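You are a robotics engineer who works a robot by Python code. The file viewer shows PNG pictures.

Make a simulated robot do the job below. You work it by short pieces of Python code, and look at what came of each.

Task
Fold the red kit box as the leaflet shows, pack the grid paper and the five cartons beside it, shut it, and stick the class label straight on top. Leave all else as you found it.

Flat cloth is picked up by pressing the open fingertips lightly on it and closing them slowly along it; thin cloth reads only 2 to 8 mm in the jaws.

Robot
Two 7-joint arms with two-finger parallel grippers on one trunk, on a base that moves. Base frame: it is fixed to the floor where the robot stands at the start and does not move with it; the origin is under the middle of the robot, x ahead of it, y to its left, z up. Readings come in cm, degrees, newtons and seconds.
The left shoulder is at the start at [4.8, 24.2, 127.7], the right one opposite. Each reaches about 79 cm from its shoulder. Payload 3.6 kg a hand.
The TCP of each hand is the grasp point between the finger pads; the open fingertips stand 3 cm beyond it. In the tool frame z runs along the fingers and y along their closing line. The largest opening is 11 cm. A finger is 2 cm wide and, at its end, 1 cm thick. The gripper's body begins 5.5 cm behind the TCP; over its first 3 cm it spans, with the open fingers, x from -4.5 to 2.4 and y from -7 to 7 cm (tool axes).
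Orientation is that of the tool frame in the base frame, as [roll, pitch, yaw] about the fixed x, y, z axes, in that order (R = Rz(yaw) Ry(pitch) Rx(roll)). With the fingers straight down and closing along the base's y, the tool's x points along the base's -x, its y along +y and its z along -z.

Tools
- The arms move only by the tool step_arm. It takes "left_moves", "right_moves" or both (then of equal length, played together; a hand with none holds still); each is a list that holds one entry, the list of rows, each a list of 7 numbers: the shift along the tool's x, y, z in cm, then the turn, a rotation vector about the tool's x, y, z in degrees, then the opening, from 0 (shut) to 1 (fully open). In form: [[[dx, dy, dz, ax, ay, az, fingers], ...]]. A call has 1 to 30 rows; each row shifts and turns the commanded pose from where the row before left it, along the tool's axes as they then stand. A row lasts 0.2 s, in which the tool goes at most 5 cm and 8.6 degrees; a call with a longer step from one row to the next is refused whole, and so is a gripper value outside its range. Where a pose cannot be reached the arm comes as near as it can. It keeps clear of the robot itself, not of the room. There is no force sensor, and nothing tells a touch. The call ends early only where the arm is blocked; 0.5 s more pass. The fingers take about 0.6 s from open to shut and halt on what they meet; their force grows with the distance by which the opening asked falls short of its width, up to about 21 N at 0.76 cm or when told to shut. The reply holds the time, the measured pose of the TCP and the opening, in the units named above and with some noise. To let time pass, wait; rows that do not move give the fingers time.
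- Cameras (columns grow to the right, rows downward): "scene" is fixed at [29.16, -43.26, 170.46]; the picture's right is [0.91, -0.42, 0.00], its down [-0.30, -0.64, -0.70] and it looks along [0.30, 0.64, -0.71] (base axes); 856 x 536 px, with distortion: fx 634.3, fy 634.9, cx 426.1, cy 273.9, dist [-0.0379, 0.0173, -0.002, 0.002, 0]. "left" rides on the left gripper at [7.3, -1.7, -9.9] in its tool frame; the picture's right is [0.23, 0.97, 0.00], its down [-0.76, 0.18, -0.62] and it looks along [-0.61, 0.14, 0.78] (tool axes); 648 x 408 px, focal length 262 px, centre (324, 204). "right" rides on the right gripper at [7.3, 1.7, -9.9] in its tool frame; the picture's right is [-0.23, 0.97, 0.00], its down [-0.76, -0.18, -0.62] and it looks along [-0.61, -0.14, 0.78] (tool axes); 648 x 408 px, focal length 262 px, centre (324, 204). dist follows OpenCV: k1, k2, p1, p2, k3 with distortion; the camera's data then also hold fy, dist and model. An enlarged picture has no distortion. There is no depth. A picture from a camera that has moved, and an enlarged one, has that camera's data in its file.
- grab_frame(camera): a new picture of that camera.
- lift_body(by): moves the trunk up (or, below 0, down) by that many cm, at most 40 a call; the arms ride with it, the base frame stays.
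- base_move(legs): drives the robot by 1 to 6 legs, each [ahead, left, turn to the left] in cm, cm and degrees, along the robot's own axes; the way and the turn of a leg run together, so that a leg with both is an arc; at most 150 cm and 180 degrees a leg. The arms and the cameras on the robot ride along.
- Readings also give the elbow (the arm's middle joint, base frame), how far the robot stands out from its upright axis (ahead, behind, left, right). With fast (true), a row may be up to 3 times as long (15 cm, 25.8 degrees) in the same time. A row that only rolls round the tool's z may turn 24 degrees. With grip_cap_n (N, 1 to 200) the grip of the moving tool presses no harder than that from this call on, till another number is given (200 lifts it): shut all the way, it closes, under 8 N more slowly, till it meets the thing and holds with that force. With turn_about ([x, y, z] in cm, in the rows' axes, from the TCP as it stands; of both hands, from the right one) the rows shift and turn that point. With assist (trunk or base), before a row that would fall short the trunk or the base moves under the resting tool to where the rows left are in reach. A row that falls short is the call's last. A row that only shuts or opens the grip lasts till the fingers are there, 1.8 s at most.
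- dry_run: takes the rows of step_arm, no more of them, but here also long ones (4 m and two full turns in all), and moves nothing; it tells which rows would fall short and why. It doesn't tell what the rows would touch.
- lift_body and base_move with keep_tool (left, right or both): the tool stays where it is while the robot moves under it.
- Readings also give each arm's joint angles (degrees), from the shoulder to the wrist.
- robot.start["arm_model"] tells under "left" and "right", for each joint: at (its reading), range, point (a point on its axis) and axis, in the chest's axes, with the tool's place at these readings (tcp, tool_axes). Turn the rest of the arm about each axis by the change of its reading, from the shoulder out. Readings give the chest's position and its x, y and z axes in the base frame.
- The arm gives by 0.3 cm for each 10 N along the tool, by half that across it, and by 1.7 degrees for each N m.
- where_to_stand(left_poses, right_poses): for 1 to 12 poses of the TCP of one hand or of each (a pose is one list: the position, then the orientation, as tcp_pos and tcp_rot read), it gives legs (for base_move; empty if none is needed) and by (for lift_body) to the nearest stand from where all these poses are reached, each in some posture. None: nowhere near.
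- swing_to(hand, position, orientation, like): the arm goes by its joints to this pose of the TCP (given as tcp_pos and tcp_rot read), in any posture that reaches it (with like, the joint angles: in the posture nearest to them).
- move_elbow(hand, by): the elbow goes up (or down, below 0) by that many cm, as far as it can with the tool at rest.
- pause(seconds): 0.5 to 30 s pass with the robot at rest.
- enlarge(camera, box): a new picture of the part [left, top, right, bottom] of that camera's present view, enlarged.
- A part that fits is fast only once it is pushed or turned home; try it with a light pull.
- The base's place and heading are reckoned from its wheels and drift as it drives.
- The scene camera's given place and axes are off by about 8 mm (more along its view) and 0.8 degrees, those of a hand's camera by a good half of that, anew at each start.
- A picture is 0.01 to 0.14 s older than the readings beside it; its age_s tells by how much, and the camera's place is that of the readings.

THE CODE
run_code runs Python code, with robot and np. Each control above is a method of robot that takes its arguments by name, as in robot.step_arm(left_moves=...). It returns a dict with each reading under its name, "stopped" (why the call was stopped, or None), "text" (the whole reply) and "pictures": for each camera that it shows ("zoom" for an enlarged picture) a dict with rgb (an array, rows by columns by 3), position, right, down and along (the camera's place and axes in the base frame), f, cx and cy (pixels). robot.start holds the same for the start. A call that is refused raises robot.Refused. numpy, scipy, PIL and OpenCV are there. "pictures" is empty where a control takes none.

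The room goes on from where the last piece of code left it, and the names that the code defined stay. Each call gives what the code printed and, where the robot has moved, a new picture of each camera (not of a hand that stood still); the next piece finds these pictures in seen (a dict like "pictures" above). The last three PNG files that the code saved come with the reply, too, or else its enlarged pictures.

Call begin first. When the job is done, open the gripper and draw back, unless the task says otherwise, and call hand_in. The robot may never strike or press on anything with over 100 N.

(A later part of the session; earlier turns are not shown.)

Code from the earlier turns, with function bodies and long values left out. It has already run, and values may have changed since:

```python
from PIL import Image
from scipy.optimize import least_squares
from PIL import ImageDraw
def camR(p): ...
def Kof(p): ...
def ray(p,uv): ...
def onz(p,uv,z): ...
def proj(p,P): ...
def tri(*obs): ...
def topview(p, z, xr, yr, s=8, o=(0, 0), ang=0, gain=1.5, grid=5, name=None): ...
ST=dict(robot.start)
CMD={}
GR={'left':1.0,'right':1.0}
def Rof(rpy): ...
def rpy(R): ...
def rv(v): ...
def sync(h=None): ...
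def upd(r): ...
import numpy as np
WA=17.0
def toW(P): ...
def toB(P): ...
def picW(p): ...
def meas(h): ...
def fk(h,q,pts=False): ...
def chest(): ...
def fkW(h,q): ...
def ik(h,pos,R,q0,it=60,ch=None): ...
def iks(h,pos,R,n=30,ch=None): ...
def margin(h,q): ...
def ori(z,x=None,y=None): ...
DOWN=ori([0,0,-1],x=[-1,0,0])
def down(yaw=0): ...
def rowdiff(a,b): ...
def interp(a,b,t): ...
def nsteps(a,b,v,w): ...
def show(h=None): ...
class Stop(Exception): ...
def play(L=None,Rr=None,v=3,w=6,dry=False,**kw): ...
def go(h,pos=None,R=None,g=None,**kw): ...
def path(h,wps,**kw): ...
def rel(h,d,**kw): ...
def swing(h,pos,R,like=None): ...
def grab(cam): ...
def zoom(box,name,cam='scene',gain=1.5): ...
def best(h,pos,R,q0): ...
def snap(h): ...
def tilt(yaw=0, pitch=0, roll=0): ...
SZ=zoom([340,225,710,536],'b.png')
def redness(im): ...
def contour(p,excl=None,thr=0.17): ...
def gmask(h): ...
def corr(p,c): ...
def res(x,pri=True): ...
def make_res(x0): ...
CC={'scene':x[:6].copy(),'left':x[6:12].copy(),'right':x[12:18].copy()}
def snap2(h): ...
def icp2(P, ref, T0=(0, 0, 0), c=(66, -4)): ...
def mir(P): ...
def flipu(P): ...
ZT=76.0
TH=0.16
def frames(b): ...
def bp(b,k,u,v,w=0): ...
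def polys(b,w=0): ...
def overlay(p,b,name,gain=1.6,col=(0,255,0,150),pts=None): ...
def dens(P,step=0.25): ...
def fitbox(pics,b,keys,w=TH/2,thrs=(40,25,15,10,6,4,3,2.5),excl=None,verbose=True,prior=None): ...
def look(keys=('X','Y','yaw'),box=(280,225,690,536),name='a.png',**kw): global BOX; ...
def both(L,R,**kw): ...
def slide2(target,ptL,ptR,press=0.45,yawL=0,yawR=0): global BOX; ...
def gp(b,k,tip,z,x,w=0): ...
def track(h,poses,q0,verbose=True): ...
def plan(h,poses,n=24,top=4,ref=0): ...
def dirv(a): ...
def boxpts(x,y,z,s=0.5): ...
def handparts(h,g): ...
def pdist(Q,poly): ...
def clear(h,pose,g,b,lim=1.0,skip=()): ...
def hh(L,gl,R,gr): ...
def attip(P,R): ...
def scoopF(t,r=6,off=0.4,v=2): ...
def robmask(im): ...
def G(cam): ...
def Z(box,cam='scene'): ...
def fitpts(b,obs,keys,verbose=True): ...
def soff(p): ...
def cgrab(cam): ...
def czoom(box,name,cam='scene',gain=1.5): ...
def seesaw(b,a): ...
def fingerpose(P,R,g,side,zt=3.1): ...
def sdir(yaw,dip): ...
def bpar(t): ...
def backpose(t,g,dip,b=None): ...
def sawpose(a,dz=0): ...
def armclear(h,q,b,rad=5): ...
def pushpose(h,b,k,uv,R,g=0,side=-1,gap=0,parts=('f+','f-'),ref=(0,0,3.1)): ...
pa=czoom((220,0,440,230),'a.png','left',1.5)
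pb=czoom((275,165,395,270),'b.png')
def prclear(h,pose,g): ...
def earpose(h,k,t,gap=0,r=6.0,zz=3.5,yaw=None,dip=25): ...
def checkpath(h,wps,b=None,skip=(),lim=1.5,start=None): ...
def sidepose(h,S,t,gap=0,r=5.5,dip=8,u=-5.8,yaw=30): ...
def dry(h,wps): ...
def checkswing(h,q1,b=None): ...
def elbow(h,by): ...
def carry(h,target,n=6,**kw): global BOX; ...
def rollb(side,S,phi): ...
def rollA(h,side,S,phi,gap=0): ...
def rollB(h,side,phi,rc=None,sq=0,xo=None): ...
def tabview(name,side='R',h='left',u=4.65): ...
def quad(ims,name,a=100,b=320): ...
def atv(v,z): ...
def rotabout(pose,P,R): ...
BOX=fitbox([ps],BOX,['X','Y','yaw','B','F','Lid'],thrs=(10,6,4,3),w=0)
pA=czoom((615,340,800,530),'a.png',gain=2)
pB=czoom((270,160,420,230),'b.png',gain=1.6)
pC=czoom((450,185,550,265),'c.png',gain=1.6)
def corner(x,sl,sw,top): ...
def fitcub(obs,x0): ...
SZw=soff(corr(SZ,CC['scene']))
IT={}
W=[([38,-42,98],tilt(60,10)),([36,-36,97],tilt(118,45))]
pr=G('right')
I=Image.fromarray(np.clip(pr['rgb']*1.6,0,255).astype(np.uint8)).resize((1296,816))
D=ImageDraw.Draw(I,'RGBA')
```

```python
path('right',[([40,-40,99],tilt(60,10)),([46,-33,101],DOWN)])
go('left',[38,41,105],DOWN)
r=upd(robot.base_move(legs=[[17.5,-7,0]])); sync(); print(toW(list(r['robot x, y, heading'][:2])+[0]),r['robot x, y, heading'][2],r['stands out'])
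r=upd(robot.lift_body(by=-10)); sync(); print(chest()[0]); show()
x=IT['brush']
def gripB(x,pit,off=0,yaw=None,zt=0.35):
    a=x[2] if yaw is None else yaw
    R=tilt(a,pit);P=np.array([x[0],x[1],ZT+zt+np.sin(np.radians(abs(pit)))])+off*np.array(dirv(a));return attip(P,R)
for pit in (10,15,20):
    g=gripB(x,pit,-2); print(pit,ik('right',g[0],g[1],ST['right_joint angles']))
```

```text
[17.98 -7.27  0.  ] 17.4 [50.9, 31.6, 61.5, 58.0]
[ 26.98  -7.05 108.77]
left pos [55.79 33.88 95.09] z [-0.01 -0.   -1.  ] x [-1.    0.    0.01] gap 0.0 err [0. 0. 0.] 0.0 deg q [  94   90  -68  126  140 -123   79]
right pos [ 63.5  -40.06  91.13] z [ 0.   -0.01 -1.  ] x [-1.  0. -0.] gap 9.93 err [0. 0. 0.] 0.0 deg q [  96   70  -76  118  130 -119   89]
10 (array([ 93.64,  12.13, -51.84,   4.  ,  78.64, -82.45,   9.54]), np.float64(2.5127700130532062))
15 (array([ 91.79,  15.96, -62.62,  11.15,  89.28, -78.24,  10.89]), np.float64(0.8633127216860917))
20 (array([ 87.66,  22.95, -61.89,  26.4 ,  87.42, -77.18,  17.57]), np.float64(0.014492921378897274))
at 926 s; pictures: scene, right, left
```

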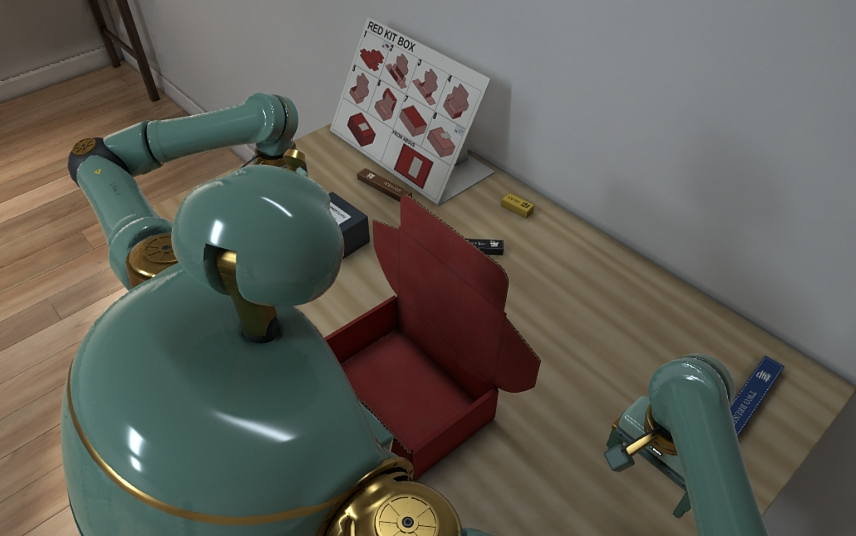

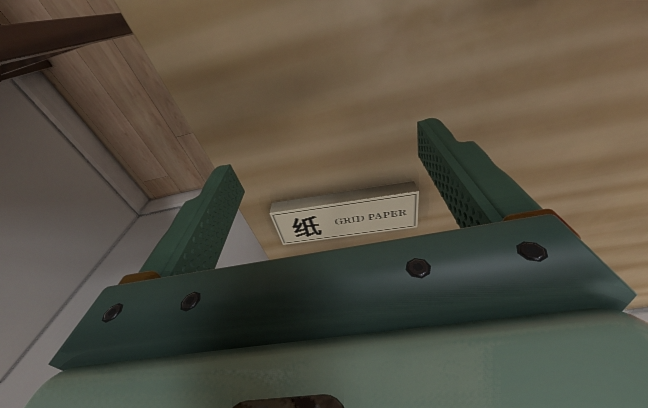

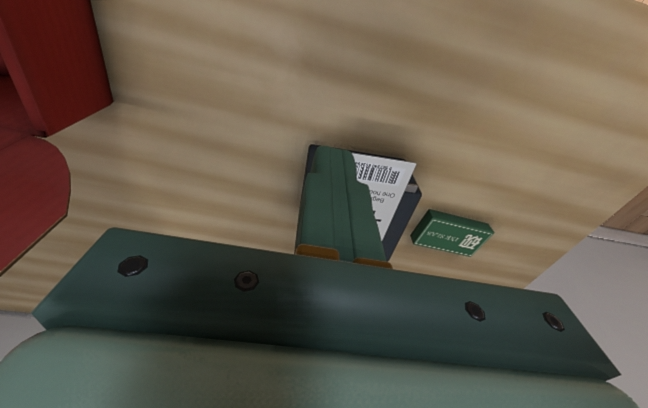

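```python
def cubpts(x): return [corner(x,sl,sw,t) for t in (1,0) for sl,sw in ((1,1),(1,-1),(-1,-1),(-1,1))]
def ovcub(p,xs,name,gain=1.8,b=None):
    I=Image.fromarray(np.clip(p['rgb']*float(gain),0,255).astype(np.uint8));D=ImageDraw.Draw(I,'RGBA')
    for x in xs:
        uv=proj(p,cubpts(x))-.5
        D.line([tuple(a) for a in np.vstack([uv[:4],uv[:1]])],fill=(255,0,255,200))
    if b:
        for k,P in polys(b,TH/2).items():
            if (((P-p['position'])@np.array(p['along']))<1).any(): continue
            uv=proj(p,P)-.5;D.line([tuple(x) for x in np.vstack([uv,uv[:1]])],fill=(0,255,0,130))
    I.save(name)
def gripI(x,yaw,pit=0,off=0,zt=0.35):
    R=tilt(yaw,pit);P=np.array([x[0],x[1],ZT+zt+np.sin(np.radians(abs(pit)))])+off*np.array(dirv(yaw));return attip(P,R)
g=gripI(IT['grid'],86.7)
W=[(g[0]+[-2,-3,10],g[1],0.9)]
checkpath('right',W); path('right',W); robot.pause(seconds=0.5); show('right')
ovcub(G('right'),[IT['grid'],IT['brush']],'a.png',b=BOX)
```

```text
right clear {} ik 0.0 [  85   53  -60   84  123 -129  -14]
right pos [ 76.03 -44.42  89.38] z [-0.01  0.   -1.  ] x [-0.05 -1.   -0.  ] gap 9.93 err [ 0.28  0.04 -0.07] 0.5 deg q [  85   52  -60   83  123 -129  -15]
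at 930 s; pictures: scene, right, a.png
```

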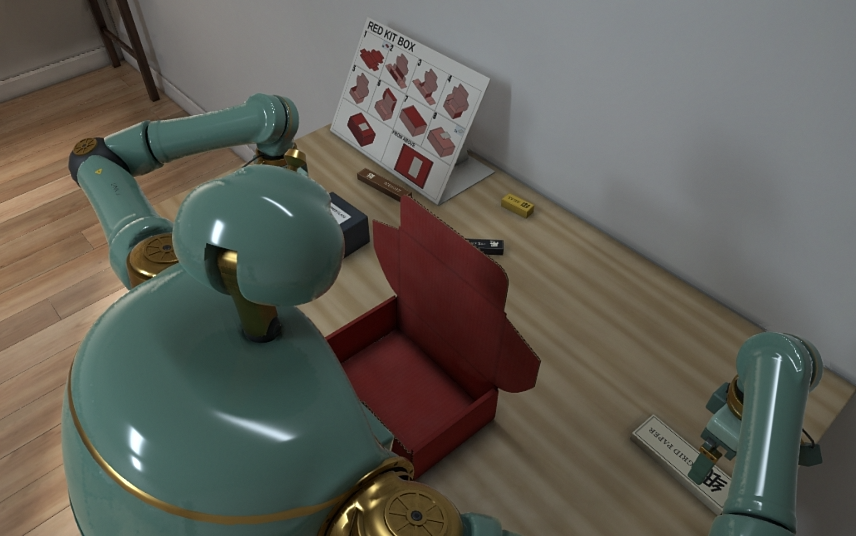

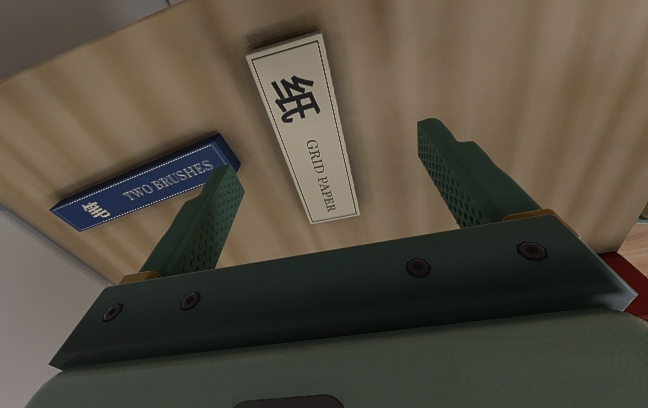

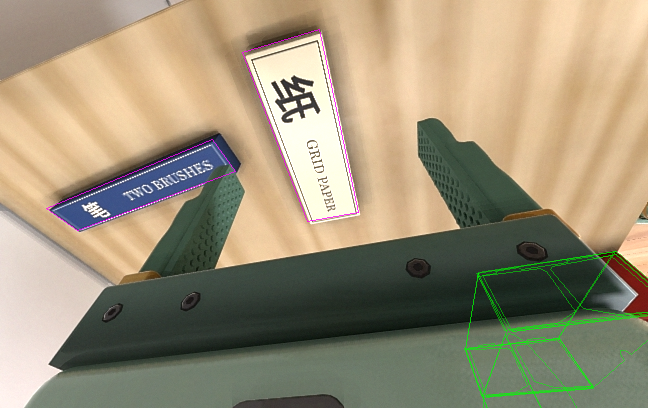

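```python
def pick(h,g,w,lift=6,op=None,v=1.5):
    op=min(1,(w+2.6)/11) if op is None else op
    path(h,[(g[0]+[0,0,4],g[1],op)],v=2); go(h,g[0],v=0.8)
    go(h,g=0.0); upd(robot.pause(seconds=0.5)); print('gap',ST[h+'_finger_gap'],'want',round(w,2),'err',meas(h)[0]-CMD[h][0])
    rel(h,[0,0,lift],v=v); print('gap',ST[h+'_finger_gap'])
def inbox(u,v,zt,yaw,pit=0):
    R=tilt(BOX['yaw']+yaw,pit);P=bp(BOX,'base',u,v);P[2]=ZT+TH+zt+np.sin(np.radians(abs(pit)));return attip(P,R)
pick('right',g,IT['grid'][4],lift=12)
pl=inbox(1.0,0,0.45,90)
W=[([62,-36,92],pl[1]),([53,-24,92],None),(pl[0]+[-1,0,12.5],None),(pl[0]+[0,0,1],None)]
GR['right']=0.5; checkpath('right',W); GR['right']=0; dry('right',W);
```

```text
gap 5.48 want 5.68 err [ 0.2   0.21 -0.04]
gap 5.48
right clear {'arm:T': 0.4, 'arm:Lid': 0.3, 'arm:DR': -1.3} ik 0.0 [  85    3  -90  108  110 -117   56]
every row is in reach
at 937 s; pictures: scene, right
```

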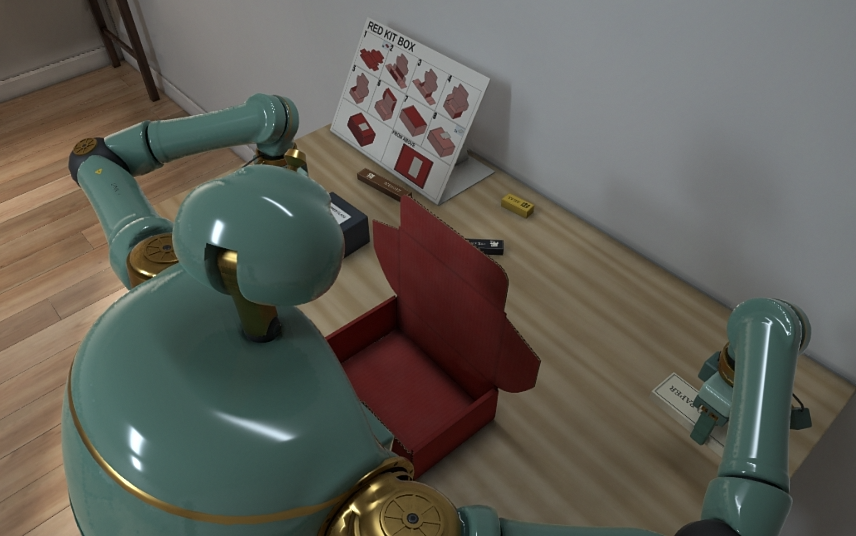

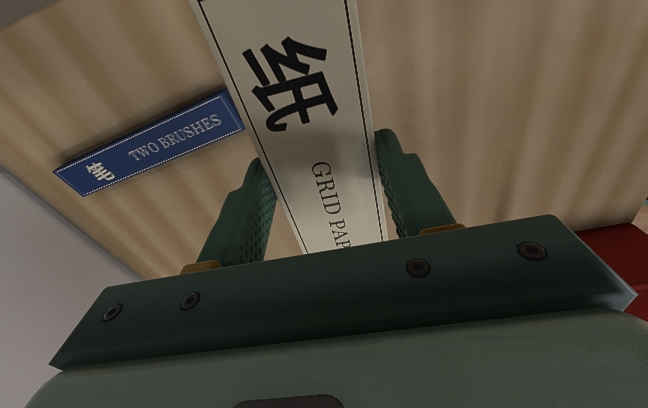

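```python
def drive(X,Y,head=0):
    x,y,hd=ST['robot x, y, heading'];c=toW([x,y,0]);d=rv([0,0,-(hd-WA)])@(np.array([X,Y,0])-c)
    legs=[[float(d[0]),float(d[1]),0]] if abs(head-(hd-WA))<0.6 else [[float(d[0]),float(d[1]),0],[0,0,float(head-(hd-WA))]]
    r=upd(robot.base_move(legs=legs));sync();print('base',toW(list(r['robot x, y, heading'][:2])+[0])[:2],round(r['robot x, y, heading'][2]-WA,1))
def trunk(z):
    r=upd(robot.lift_body(by=float(z-chest()[0][2])));sync();print('chest',chest()[0])
drive(5,-7); show()
W=[([55,-33,92],pl[1]),([52,-20,92],None),(pl[0]+[-0.7,0,12.5],None)]
GR['right']=0.5; o=checkpath('right',W+[(pl[0]+[0,0,1],None)]); GR['right']=0
if not any(k.startswith('arm') and v<1 for k,v in o.items()):
    path('right',W,v=2.5); robot.pause(seconds=0.5); show('right')
    pr=G('right'); ovcub(pr,[],'a.png',b=BOX); br=fitbox([pr],BOX,['X','Y','yaw'],thrs=(10,6,4,3),w=0)
```

```text
base [ 4.84 -6.53] 0.5
left pos [42.51 34.25 95.02] z [-0.01 -0.   -1.  ] x [-1.   -0.    0.01] gap 0.0 err [0. 0. 0.] 0.0 deg q [  94   90  -68  126  140 -124   79]
right pos [ 64.86 -40.99  91.36] z [-0.  0. -1.] x [-0.05 -1.    0.  ] gap 5.48 err [0. 0. 0.] 0.0 deg q [  90   47  -63   79  125 -132  -11]
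right clear {} ik 0.0 [  85    1  -81   81  108 -116   29]
right pos [53.38 -1.03 92.26] z [-0.  0. -1.] x [-0.04 -1.   -0.  ] gap 5.48 err [0.07 0.02 0.05] 0.3 deg q [ 101    2  -80   86  128 -123   38]
{'X': 53.15, 'Y': -1.18, 'yaw': -1.52} res 0.65 used [0.43]
at 943 s; pictures: scene, right, left, a.png
```

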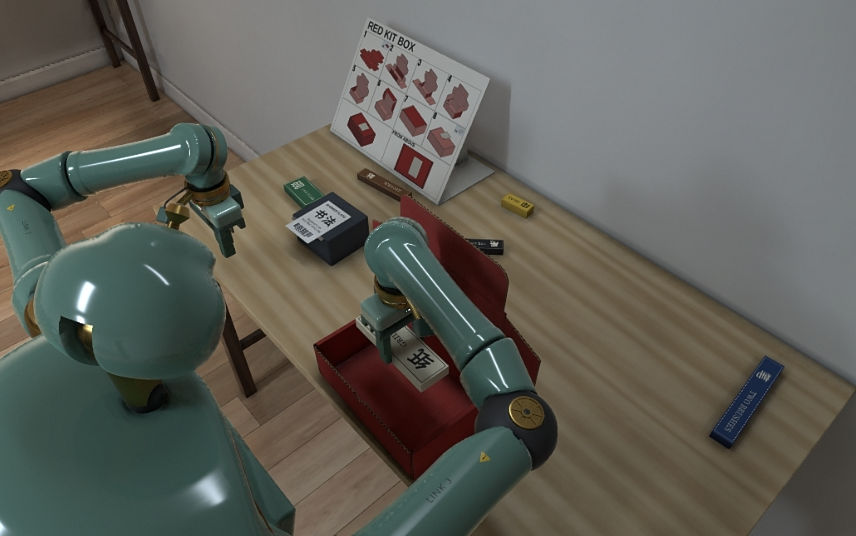

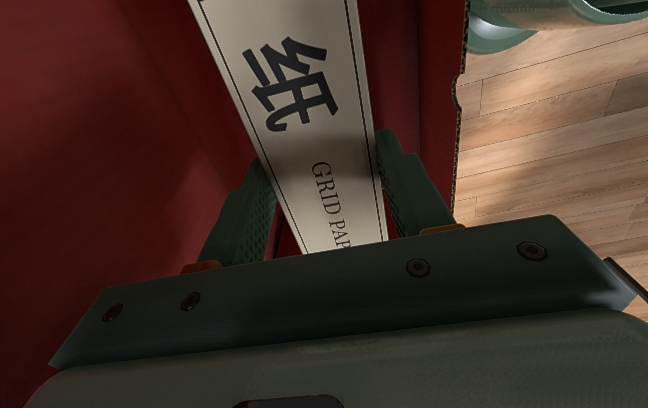

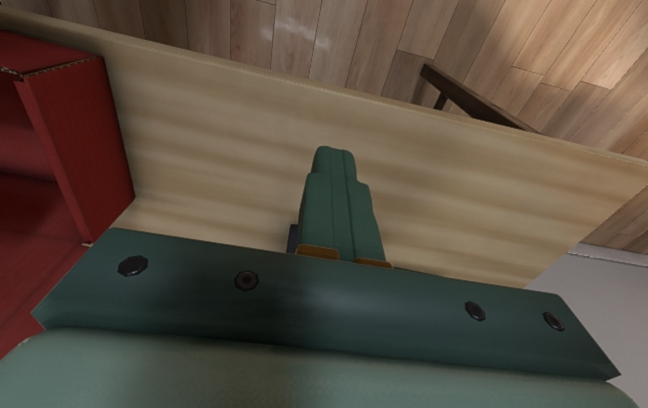

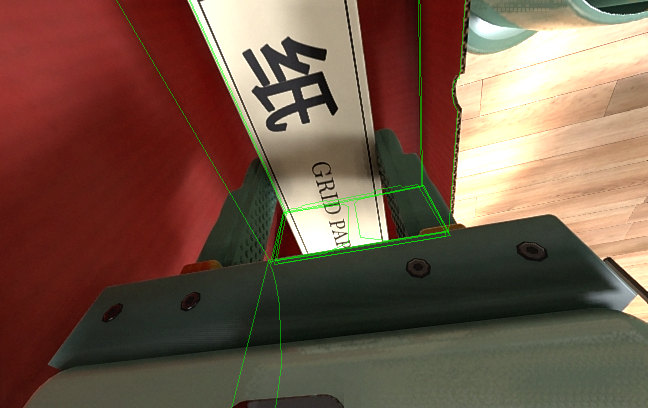

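```python
def place(h,pl,w,up=10):
    go(h,pl[0]+[0,0,1.5],pl[1],v=1.5); go(h,pl[0],v=0.4); print('err',meas(h)[0]-CMD[h][0])
    go(h,g=(w+0.9)/11); robot.pause(seconds=0.5); rel(h,[0,0,3],v=0.8); rel(h,[0,0,up-3],v=2)
place('right',pl,5.7,up=11)
a=inbox(-4.0,0,0.6,0); b_=inbox(1.55,0,0.6,0)
W=[(a[0]+[1,0,11],a[1],0.6),(a[0]+[0,0,2],None),a]
checkpath('right',W+[b_],lim=1); path('right',W,v=2); go('right',b_[0],v=0.6); rel('right',[-1.5,0,0],v=0.8); rel('right',[0,0,11],v=2)
robot.pause(seconds=0.5); pr=G('right'); ovcub(pr,[],'a.png',b=BOX,gain=2.2)
```

```text
err [ 0.05 -0.08  0.02]
right clear {'f+:base': 0.7, 'f+:table': 0.8, 'f-:base': 0.7, 'f-:table': 0.8} ik 0.0 [  99    1 -101   80  115  -93  110]
at 960 s; pictures: scene, right, a.png
```

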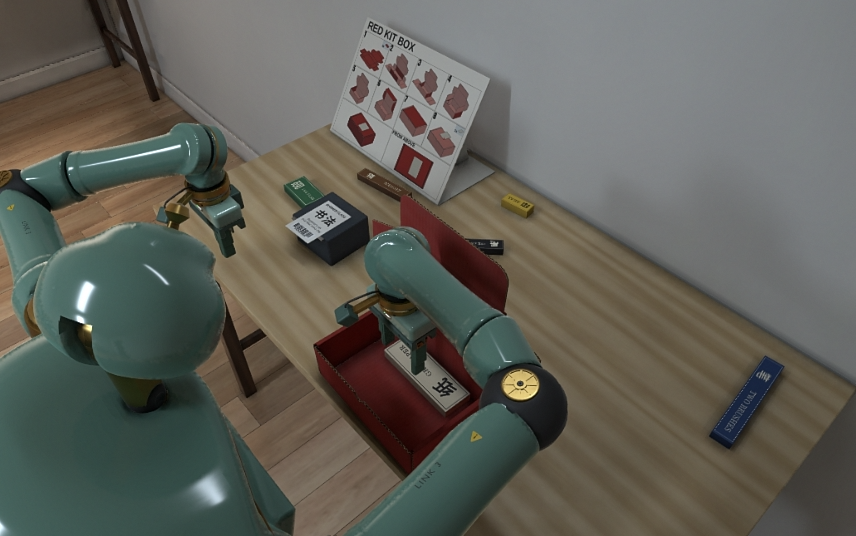

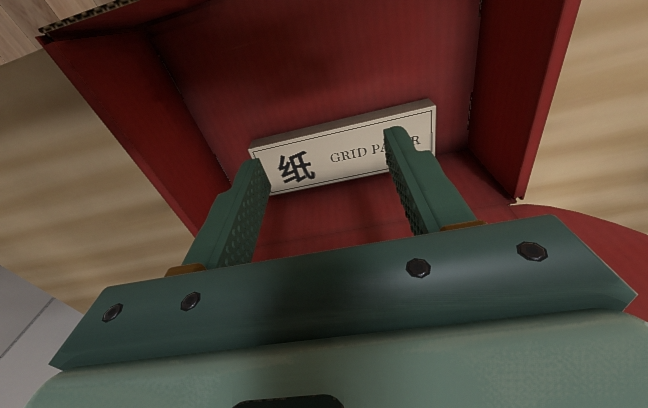

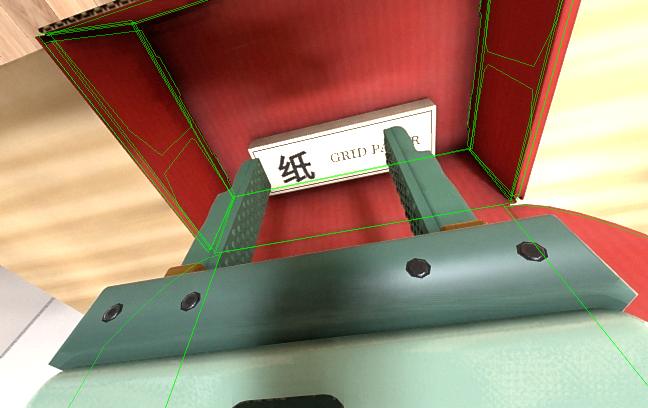

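```python
path('right',[([51,-15,93],None),([55,-36,92],DOWN)])
drive(18,-8)
x=IT['brush']; g=gripI(x,x[2],25,-3.5)
print(ik('right',g[0]+[0,0,4],g[1],ST['right_joint angles']))
path('right',[(g[0]+[-8,0,8],g[1],0.6)]); 
pick('right',g,x[4],lift=0.8)
go('right',CMD['right'][0]+[-24,3,0],v=1.5); rel('right',[0,0,-0.75],v=0.4)
go('right',g=0.55); robot.pause(seconds=0.5); rel('right',[0,0,5],v=1)
x2=x.copy(); x2[:2]+=[-24,3]; IT['brush']=x2
go('right',[x2[0]-1,x2[1],90],tilt(x2[2],0)); robot.pause(seconds=0.5)
ovcub(G('right'),[x2],'a.png'); show()
```

```text
base [17.69 -8.27] 0.5
(array([ 92.07,  37.73, -79.76,  55.21,  94.9 , -73.11,  34.46]), np.float64(0.004978927283340203))
gap 3.52 want 3.55 err [-0.16 -0.3  -0.03]
gap 3.52
left pos [55.64 32.69 94.99] z [-0.01  0.   -1.  ] x [-1.    0.    0.01] gap 0.0 err [-0.01 -0.03  0.01] 0.4 deg q [  94   90  -68  126  140 -124   79]
right pos [ 70.94 -39.52  89.96] z [-0. -0. -1.] x [-1.   -0.08  0.  ] gap 6.04 err [-0.13 -0.17 -0.04] 0.2 deg q [ 105   58  -89  101  127 -111   75]
at 981 s; pictures: scene, right, left, a.png
```

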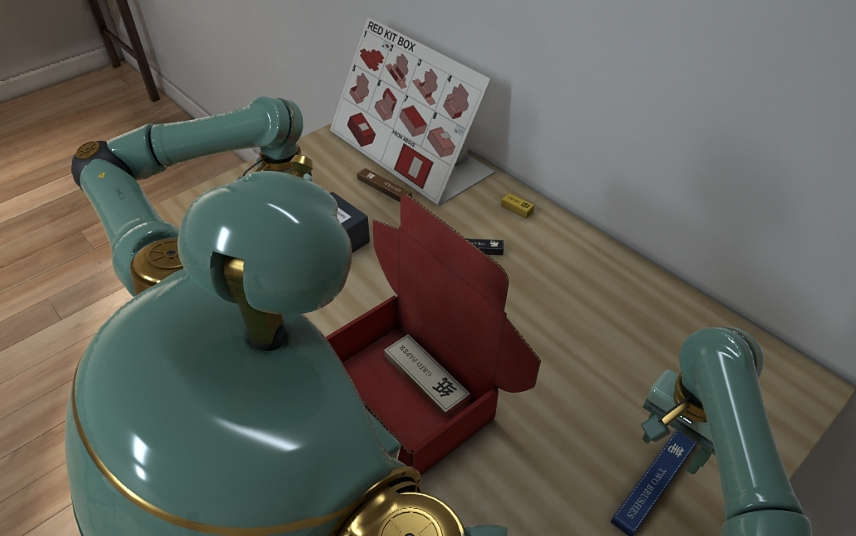

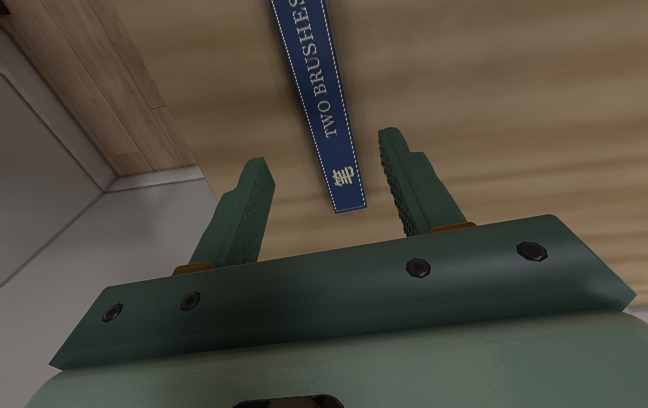

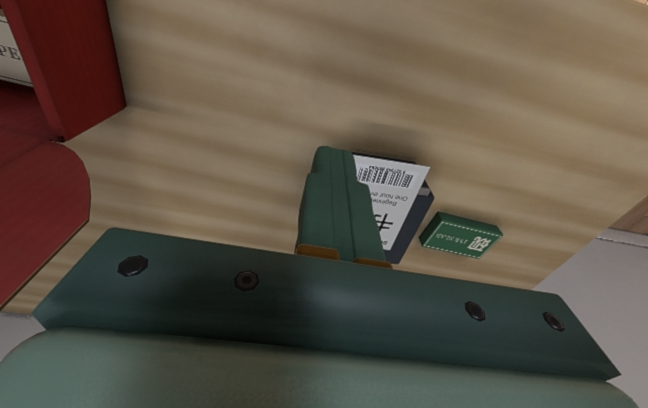

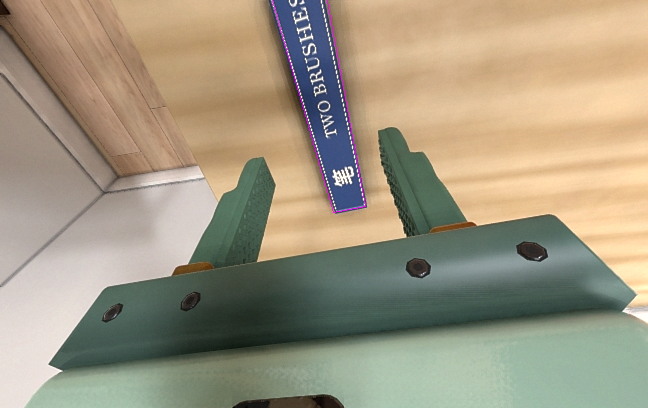

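```python
x=IT['brush']; pick('right',gripI(x,x[2]),x[4],lift=12.5)
drive(5,-7)
pl=inbox(-1.2,0,0.45,90)
W=[([54,-36,92],pl[1]),([52,-20,92],None),(pl[0]+[0,0,12.5],None)]
GR['right']=0.35; o=checkpath('right',W+[(pl[0]+[0,0,1],None)]); GR['right']=0
path('right',W,v=2.5); robot.pause(seconds=0.5); show('right')
pr=G('right'); ovcub(pr,[],'a.png',b=BOX); ps=Z((290,290,560,500)); ovcub(ps,[],'b.png',b=BOX)
```

```text
gap 3.53 want 3.55 err [ 0.06 -0.2   0.02]
gap 3.53
base [ 5.23 -6.97] 0.4
right clear {} ik 0.0 [  90    3  -89   88  111 -109   33]
right pos [51.86 -0.85 92.11] z [-0. -0. -1.] x [-0.04 -1.    0.  ] gap 3.53 err [ 0.05  0.12 -0.1 ] 0.2 deg q [ 105    2  -86   90  130 -116   38]
at 995 s; pictures: scene, right, left, a.png, b.png
```

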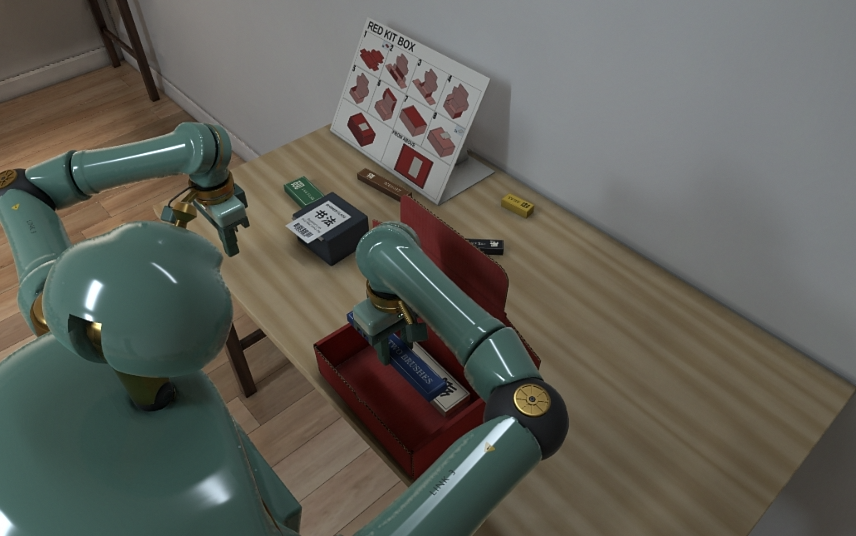

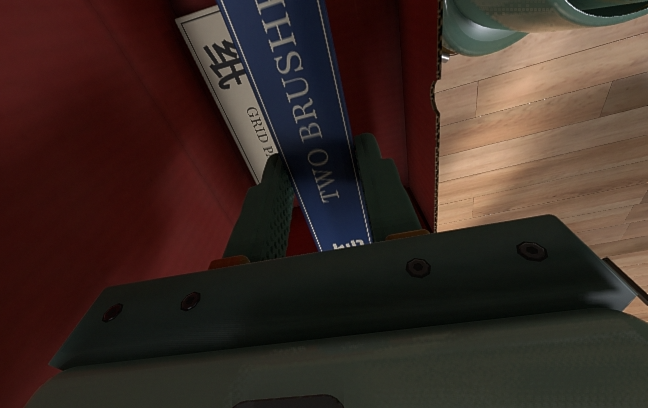

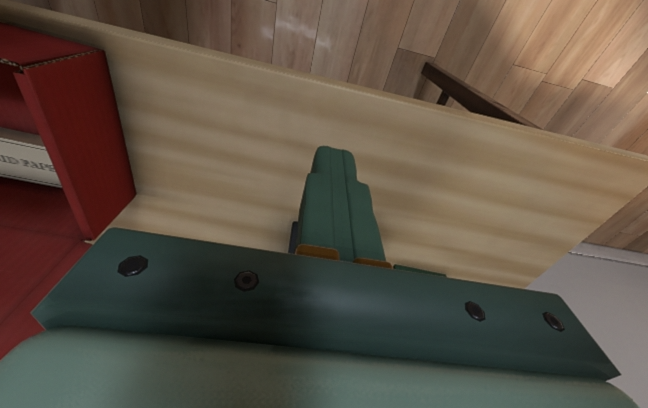

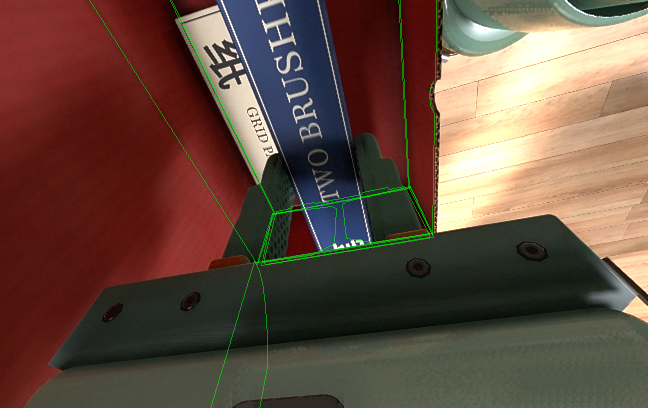

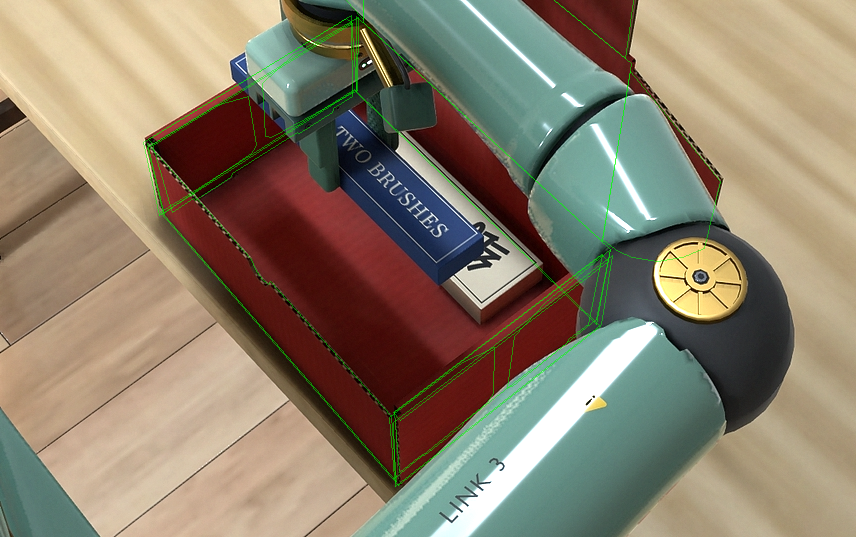

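```python
place('right',pl,3.55,up=11)
a=inbox(-5.2,0,0.6,0); b_=inbox(-2.05,0,0.6,0)
W=[(a[0]+[1,0,11],a[1],0.6),(a[0]+[0,0,2],None),a]
checkpath('right',W+[b_],lim=1); path('right',W,v=2); go('right',b_[0],v=0.6); rel('right',[-1.2,0,0],v=0.8); rel('right',[0,0,11],v=2)
robot.pause(seconds=0.5); pr=G('right'); ovcub(pr,[],'a.png',b=BOX,gain=2.2)
path('right',[([48,-15,96],None),([40,-40,100],DOWN)]); show()
```

```text
err [-0.07  0.15 -0.1 ]
right clear {'f+:base': 0.7, 'f+:table': 0.8, 'f-:base': 0.7, 'f-:table': 0.8} ik 0.0 [ 105    1 -108   90  115  -86  116]
left pos [43.16 34.02 95.  ] z [-0.01 -0.   -1.  ] x [-1.   -0.    0.01] gap 0.0 err [ 0.12 -0.22  0.07] 0.1 deg q [  94   90  -68  126  140 -124   79]
right pos [ 40.07 -40.1   99.76] z [-0.  0. -1.] x [-1.   -0.01  0.  ] gap 6.59 err [ 0.07 -0.1  -0.24] 0.5 deg q [ 143   83 -105  138  156 -128  101]
at 1015 s; pictures: scene, right, a.png
```

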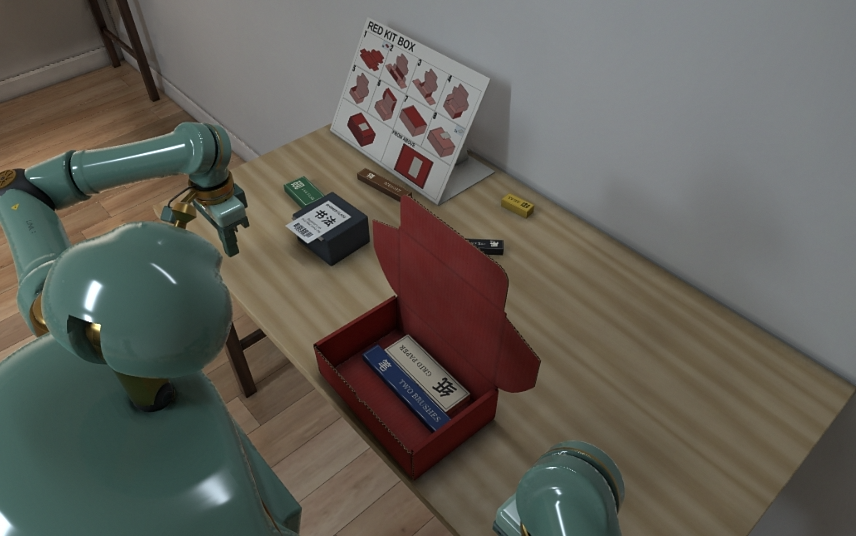

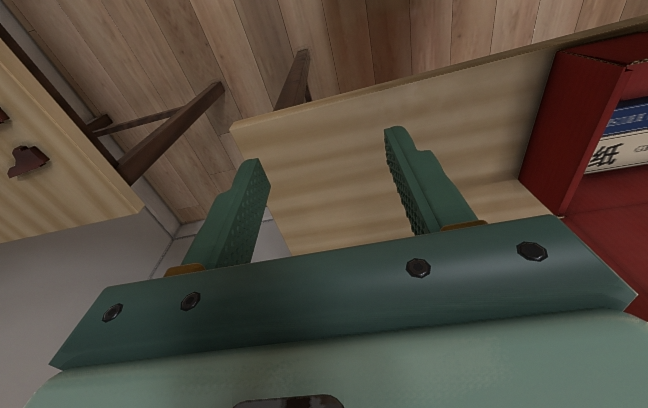

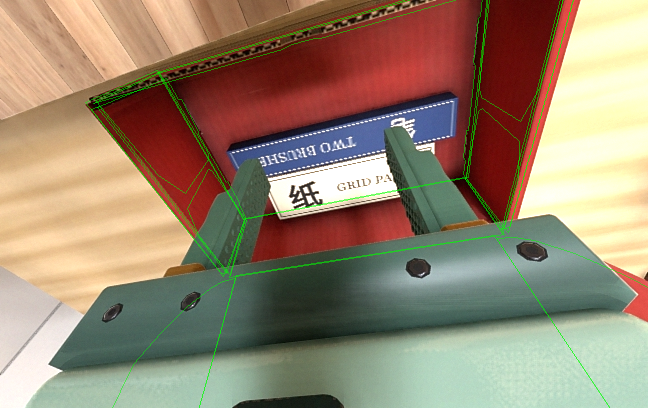

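```python
ps=cgrab('scene'); v=ray(ps,(490,78))[0]; o=ps['position']; top=o+v*(33.2-o[1])/v[1]; print('leaflet top corner',top)
drive(0,14)
show()
c=toW(list(ST['robot x, y, heading'][:2])+[0])
tg=(np.array([c[0]+14,c[1]-44,62.]),DOWN)
Qs=[q for q in iks('right',tg[0],tg[1],n=30)]
Qs.sort(key=lambda q:np.abs(q-np.array(ST['right_joint angles'])).max())
for q in Qs[:5]: print(np.round(q).astype(int),round(margin('right',q)),fkW('right',q)[2][3]); checkswing('right',q)
```

```text
leaflet top corner [107.65  33.2  102.73]
base [-0.05 14.48] 0.7
left pos [37.9  55.55 95.05] z [-0.01 -0.   -1.  ] x [-1.   -0.01  0.01] gap 0.0 err [0. 0. 0.] 0.0 deg q [  94   90  -68  126  140 -124   79]
right pos [ 35.04 -18.72  99.72] z [-0.01  0.   -1.  ] x [-1.   -0.01  0.01] gap 6.59 err [0. 0. 0.] 0.0 deg q [ 143   83 -105  138  156 -128  102]
[ -10  -15   62  123   57 -122  -18] 8 [ 0.   -4.17 79.68]
swing {'printer': 36.3, 'hand': 46.0, 'f-:Lid': 2.1, 'f-:T': 3.2, 'f-:DR': 2.4, 'f+:FR': 0.3, 'f+:BR': 1.8, 'f+:SR': 0.0, 'f+:sR': 0.7, 'f+:IR': 0.4, 'f-:BR': 3.3, 'f-:SR': 2.8, 'f-:sR': 2.8, 'f-:IR': 3.4, 'f+:base': 3.0, 'f+:F': 2.3, 'f+:table': -3.7, 'f-:table': -3.7, 'body:F': 1.3, 'body:FR': 1.4, 'body:SR': 0.9, 'body:sR': 1.1, 'body:IR': 1.5, 'body:table': 3.3} mid [ 45.49  -8.21 102.44] [ 51.64  -0.6  104.31] [ 53.56 -15.05  88.49]
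[  -4  -18   68  123   54 -124  -23] 5 [ 2.68 -2.93 79.01]
swing {'printer': 38.2, 'hand': 46.5, 'f-:Lid': 1.5, 'f-:T': 1.3, 'f-:DR': 1.1, 'f+:BR': 2.4, 'f+:SR': 2.0, 'f+:sR': 2.1, 'f+:IR': 2.7, 'f+:FR': 2.7, 'body:F': 3.6, 'body:FR': 3.7, 'body:SR': 3.1, 'body:sR': 3.1, 'body:IR': 3.7, 'f+:table': -2.4, 'f-:table': -2.0} mid [ 45.94  -7.98 104.07] [ 52.3   -1.25 107.72] [ 54.62 -17.38  91.1 ]
[-43  98 -32 123   8 -34 106] 21 [ 15.45 -40.98 107.54]
swing {'printer': 53.4, 'hand': 61.0} mid [ 37.95 -21.29  86.86] [ 35.   -27.    74.81] [ 27.16 -31.18  66.52]
[-51  29  26 123  62 -78  19] 15 [-11.36 -26.47  94.73]
swing {'printer': 39.1, 'hand': 50.7, 'f-:F': 0.0, 'f-:FR': 2.0, 'f-:SR': 2.4, 'f-:sR': 2.1, 'f-:IR': 2.1, 'f+:F': 3.4, 'body:F': 0.0, 'body:FR': 0.1, 'body:SR': 0.0, 'body:sR': 0.7, 'body:IR': 0.2, 'f-:base': 0.2, 'f-:table': -4.5, 'wrist:F': 1.8, 'wrist:SR': 1.6, 'wrist:sR': 1.8, 'wrist:IR': 1.8, 'body:base': 1.5, 'body:table': 1.9, 'wrist:FR': 1.9} mid [ 40.39 -12.13  92.16] [41.33 -4.86 82.53] [36.69 -9.24 70.25]
[-59 103 -21 123 162  35 -78] 2 [ 18.6  -40.41 107.41]
swing {'printer': 45.8, 'hand': 52.8} mid [31.09 -9.69 92.57] [33.08 -8.88 84.67] [ 29.25 -17.33  70.87]
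at 1017 s; pictures: scene, right, left
```

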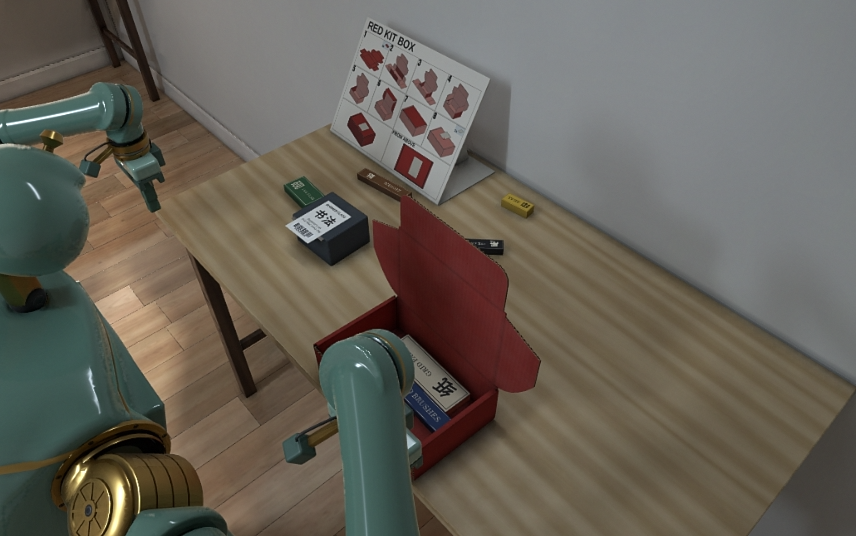

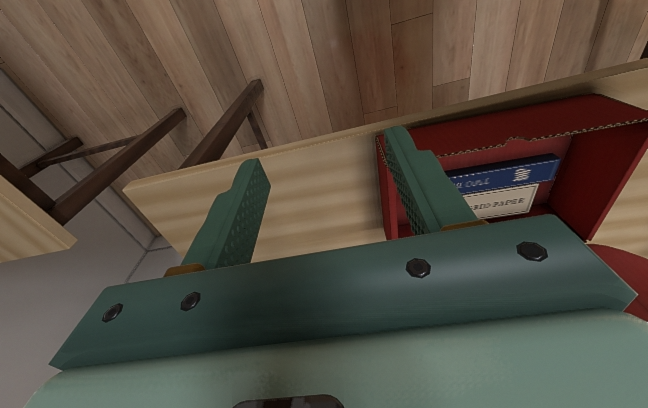

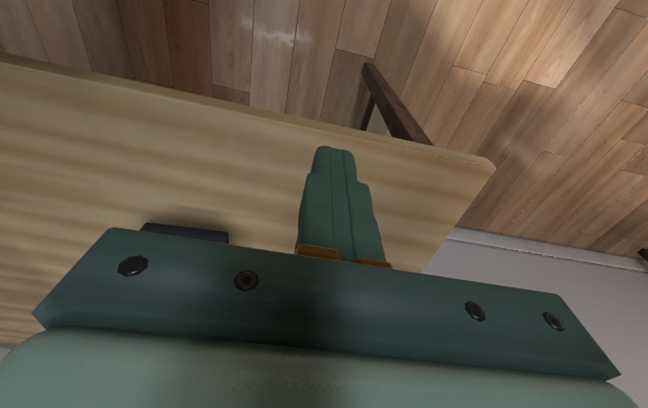

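```python
drive(0,14,-25)
drive(19,18,-25); show(); print(ST['stands out'])
W=[([70,52,96],down(-45),0.8),([71,56,91],down(-93))]
checkpath('left',W); path('left',W); robot.pause(seconds=0.5); show('left')
pS=G('left'); Image.fromarray(np.clip(pS['rgb']*1.8,0,255).astype(np.uint8)).save('a.png')
```

```text
base [ 0.57 13.79] -25.9
base [18.83 18.04] -25.0
left pos [70.53 39.03 95.02] z [-0.01  0.   -1.  ] x [-0.9   0.43  0.01] gap 0.0 err [0. 0. 0.] 0.0 deg q [  94   90  -68  126  140 -124   79]
right pos [ 35.95 -26.58  99.68] z [-0.    0.01 -1.  ] x [-0.9   0.43  0.01] gap 6.59 err [0. 0. 0.] 0.0 deg q [ 143   83 -105  138  156 -128  102]
[43.3, 29.0, 61.9, 61.5]
left clear {} ik 0.0 [ 112  111  -92  112  129 -118  -27]
left pos [71.08 55.96 90.87] z [ 0.   -0.01 -1.  ] x [ 0.06  1.   -0.01] gap 8.82 err [ 0.08 -0.04 -0.13] 0.5 deg q [ 112  111  -92  112  129 -118  -28]
at 1025 s; pictures: scene, right, left, a.png
```

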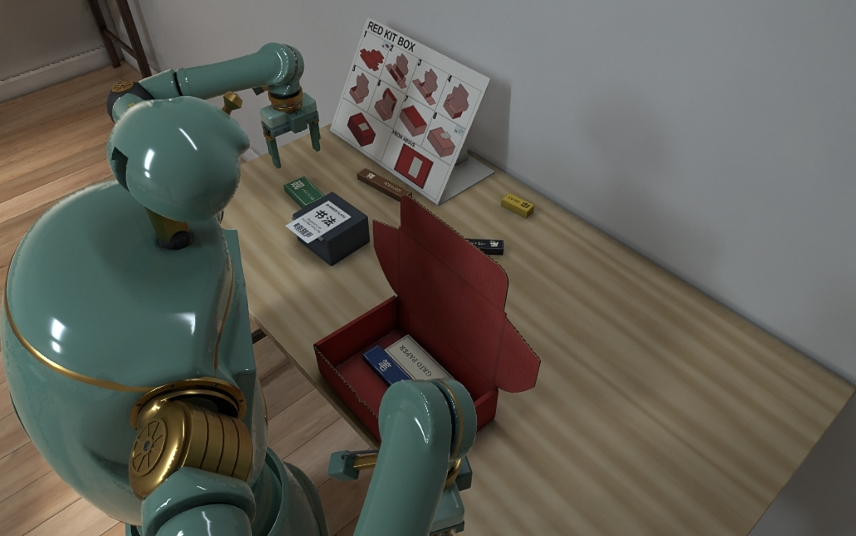

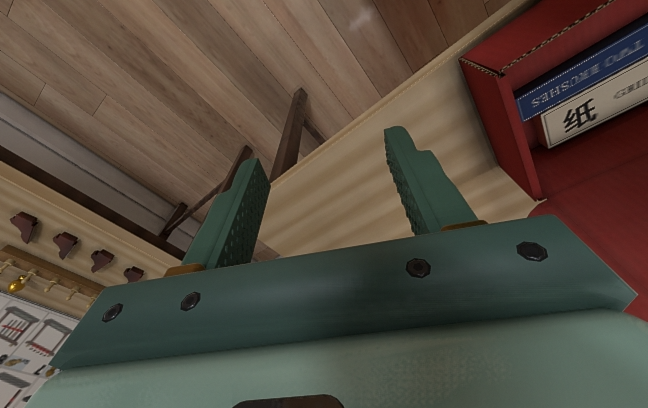

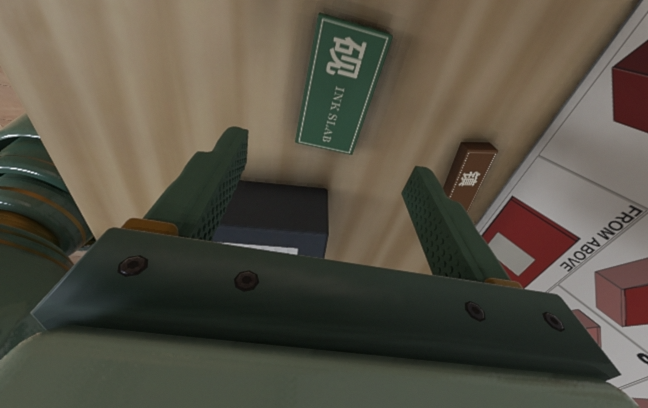

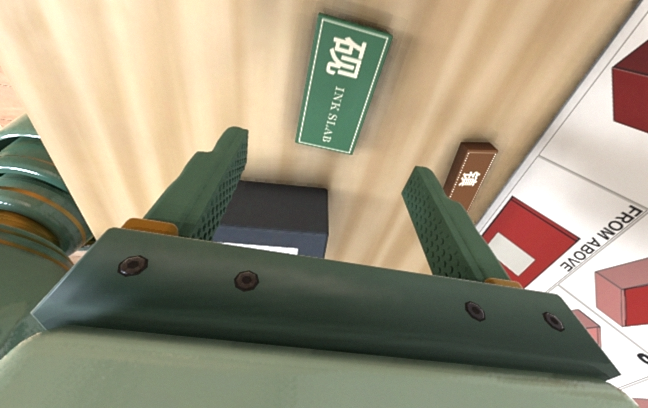

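```python
P=onz(pS,[(319,13),(392,35),(352,154),(295,143)],ZT+1.75); print(P)
c=P.mean(0); d=(P[0]+P[1]-P[2]-P[3])/2
IT['slab']=np.array([c[0],c[1],np.degrees(np.arctan2(d[1],d[0])),np.linalg.norm(d),np.linalg.norm((P[1]+P[2]-P[0]-P[3])/2),1.75]); print(IT['slab'])
print('weight end',onz(pS,[(467,149),(499,151)],ZT+1.7),corner(IT['weight'],1,1,1),corner(IT['weight'],1,-1,1))
x=IT['slab']; g=gripI(x,x[2]-180)
checkpath('left',[(g[0]+[0,0,4],g[1]),g],lim=1)
pick('left',g,x[4],lift=15); show('left')
```

```text
[[69.29 62.21 77.75]
 [74.8  61.84 77.75]
 [74.24 51.8  77.75]
 [68.65 52.01 77.75]]
[71.75 56.96 86.59 10.14  5.55  1.75]
weight end [[85.04 54.19 77.7 ]
 [88.2  54.53 77.7 ]] [84.9  53.77 77.69] [87.99 54.18 77.69]
left clear {'f+:table': 0.3, 'f-:table': 0.3} ik 0.0 [ 115  109 -116  106  109  -91  -42]
gap 5.59 want 5.55 err [-0.1   0.07 -0.19]
gap 5.59
left pos [71.48 56.98 94.42] z [-0. -0. -1.] x [ 0.06  1.   -0.  ] gap 5.59 err [-0.26  0.02 -0.03] 0.4 deg q [ 107  110  -82  109  137 -125  -25]
at 1032 s; pictures: scene, left
```

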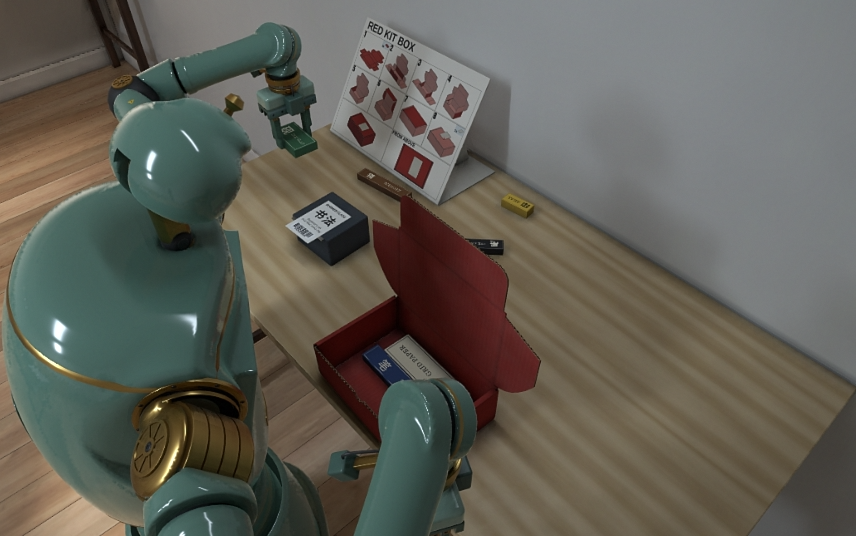

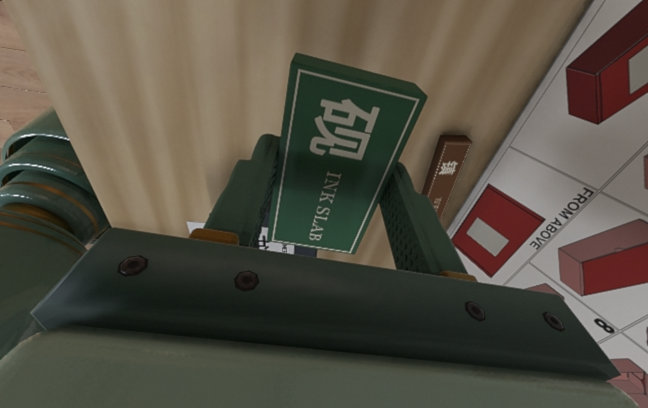

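```python
W=[([74,40,95],down(-40))]
checkpath('left',W); path('left',W); show('left')
drive(-2,12,-25); show('left')
pl=inbox(3.0,4.9,2.3,0)
W=[([52,22,95],pl[1]),(pl[0]+[-1.5,0,11],None)]
GR['left']=0.5; o=checkpath('left',W+[(pl[0]+[0,0,1],None)]); GR['left']=0
if not any(k.startswith('arm') and v<1 for k,v in o.items()):
    path('left',W,v=2.5); robot.pause(seconds=0.5); show('left')
    p=G('left'); ovcub(p,[],'a.png',b=BOX); bl=fitbox([p,G('right')],BOX,['X','Y','yaw'],thrs=(10,6,4,3),w=0)
```

```text
left clear {} ik 0.0 [  97   88  -71  118  140 -125   60]
left pos [74.03 39.82 95.14] z [ 0. -0. -1.] x [-0.76  0.65 -0.  ] gap 5.59 err [ 0.03 -0.18  0.14] 0.5 deg q [  96   88  -69  119  140 -125   60]
base [-2.45 11.61] -24.6
left pos [53.05 33.82 94.74] z [-0. -0. -1.] x [-0.77  0.64  0.  ] gap 5.59 err [0. 0. 0.] 0.0 deg q [  96   88  -69  118  140 -125   60]
left clear {} ik 0.0 [  87   34  -76   91  114 -115  116]
left pos [54.5   3.74 92.64] z [ 0.01 -0.   -1.  ] x [-1.    0.04 -0.01] gap 5.59 err [-0.18 -0.04  0.08] 0.4 deg q [ 102   35  -79   96  131 -123  126]
{'X': 52.86, 'Y': -1.14, 'yaw': -1.46} res 0.47 used [0.3, 0.83]
at 1040 s; pictures: scene, right, left, a.png
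```

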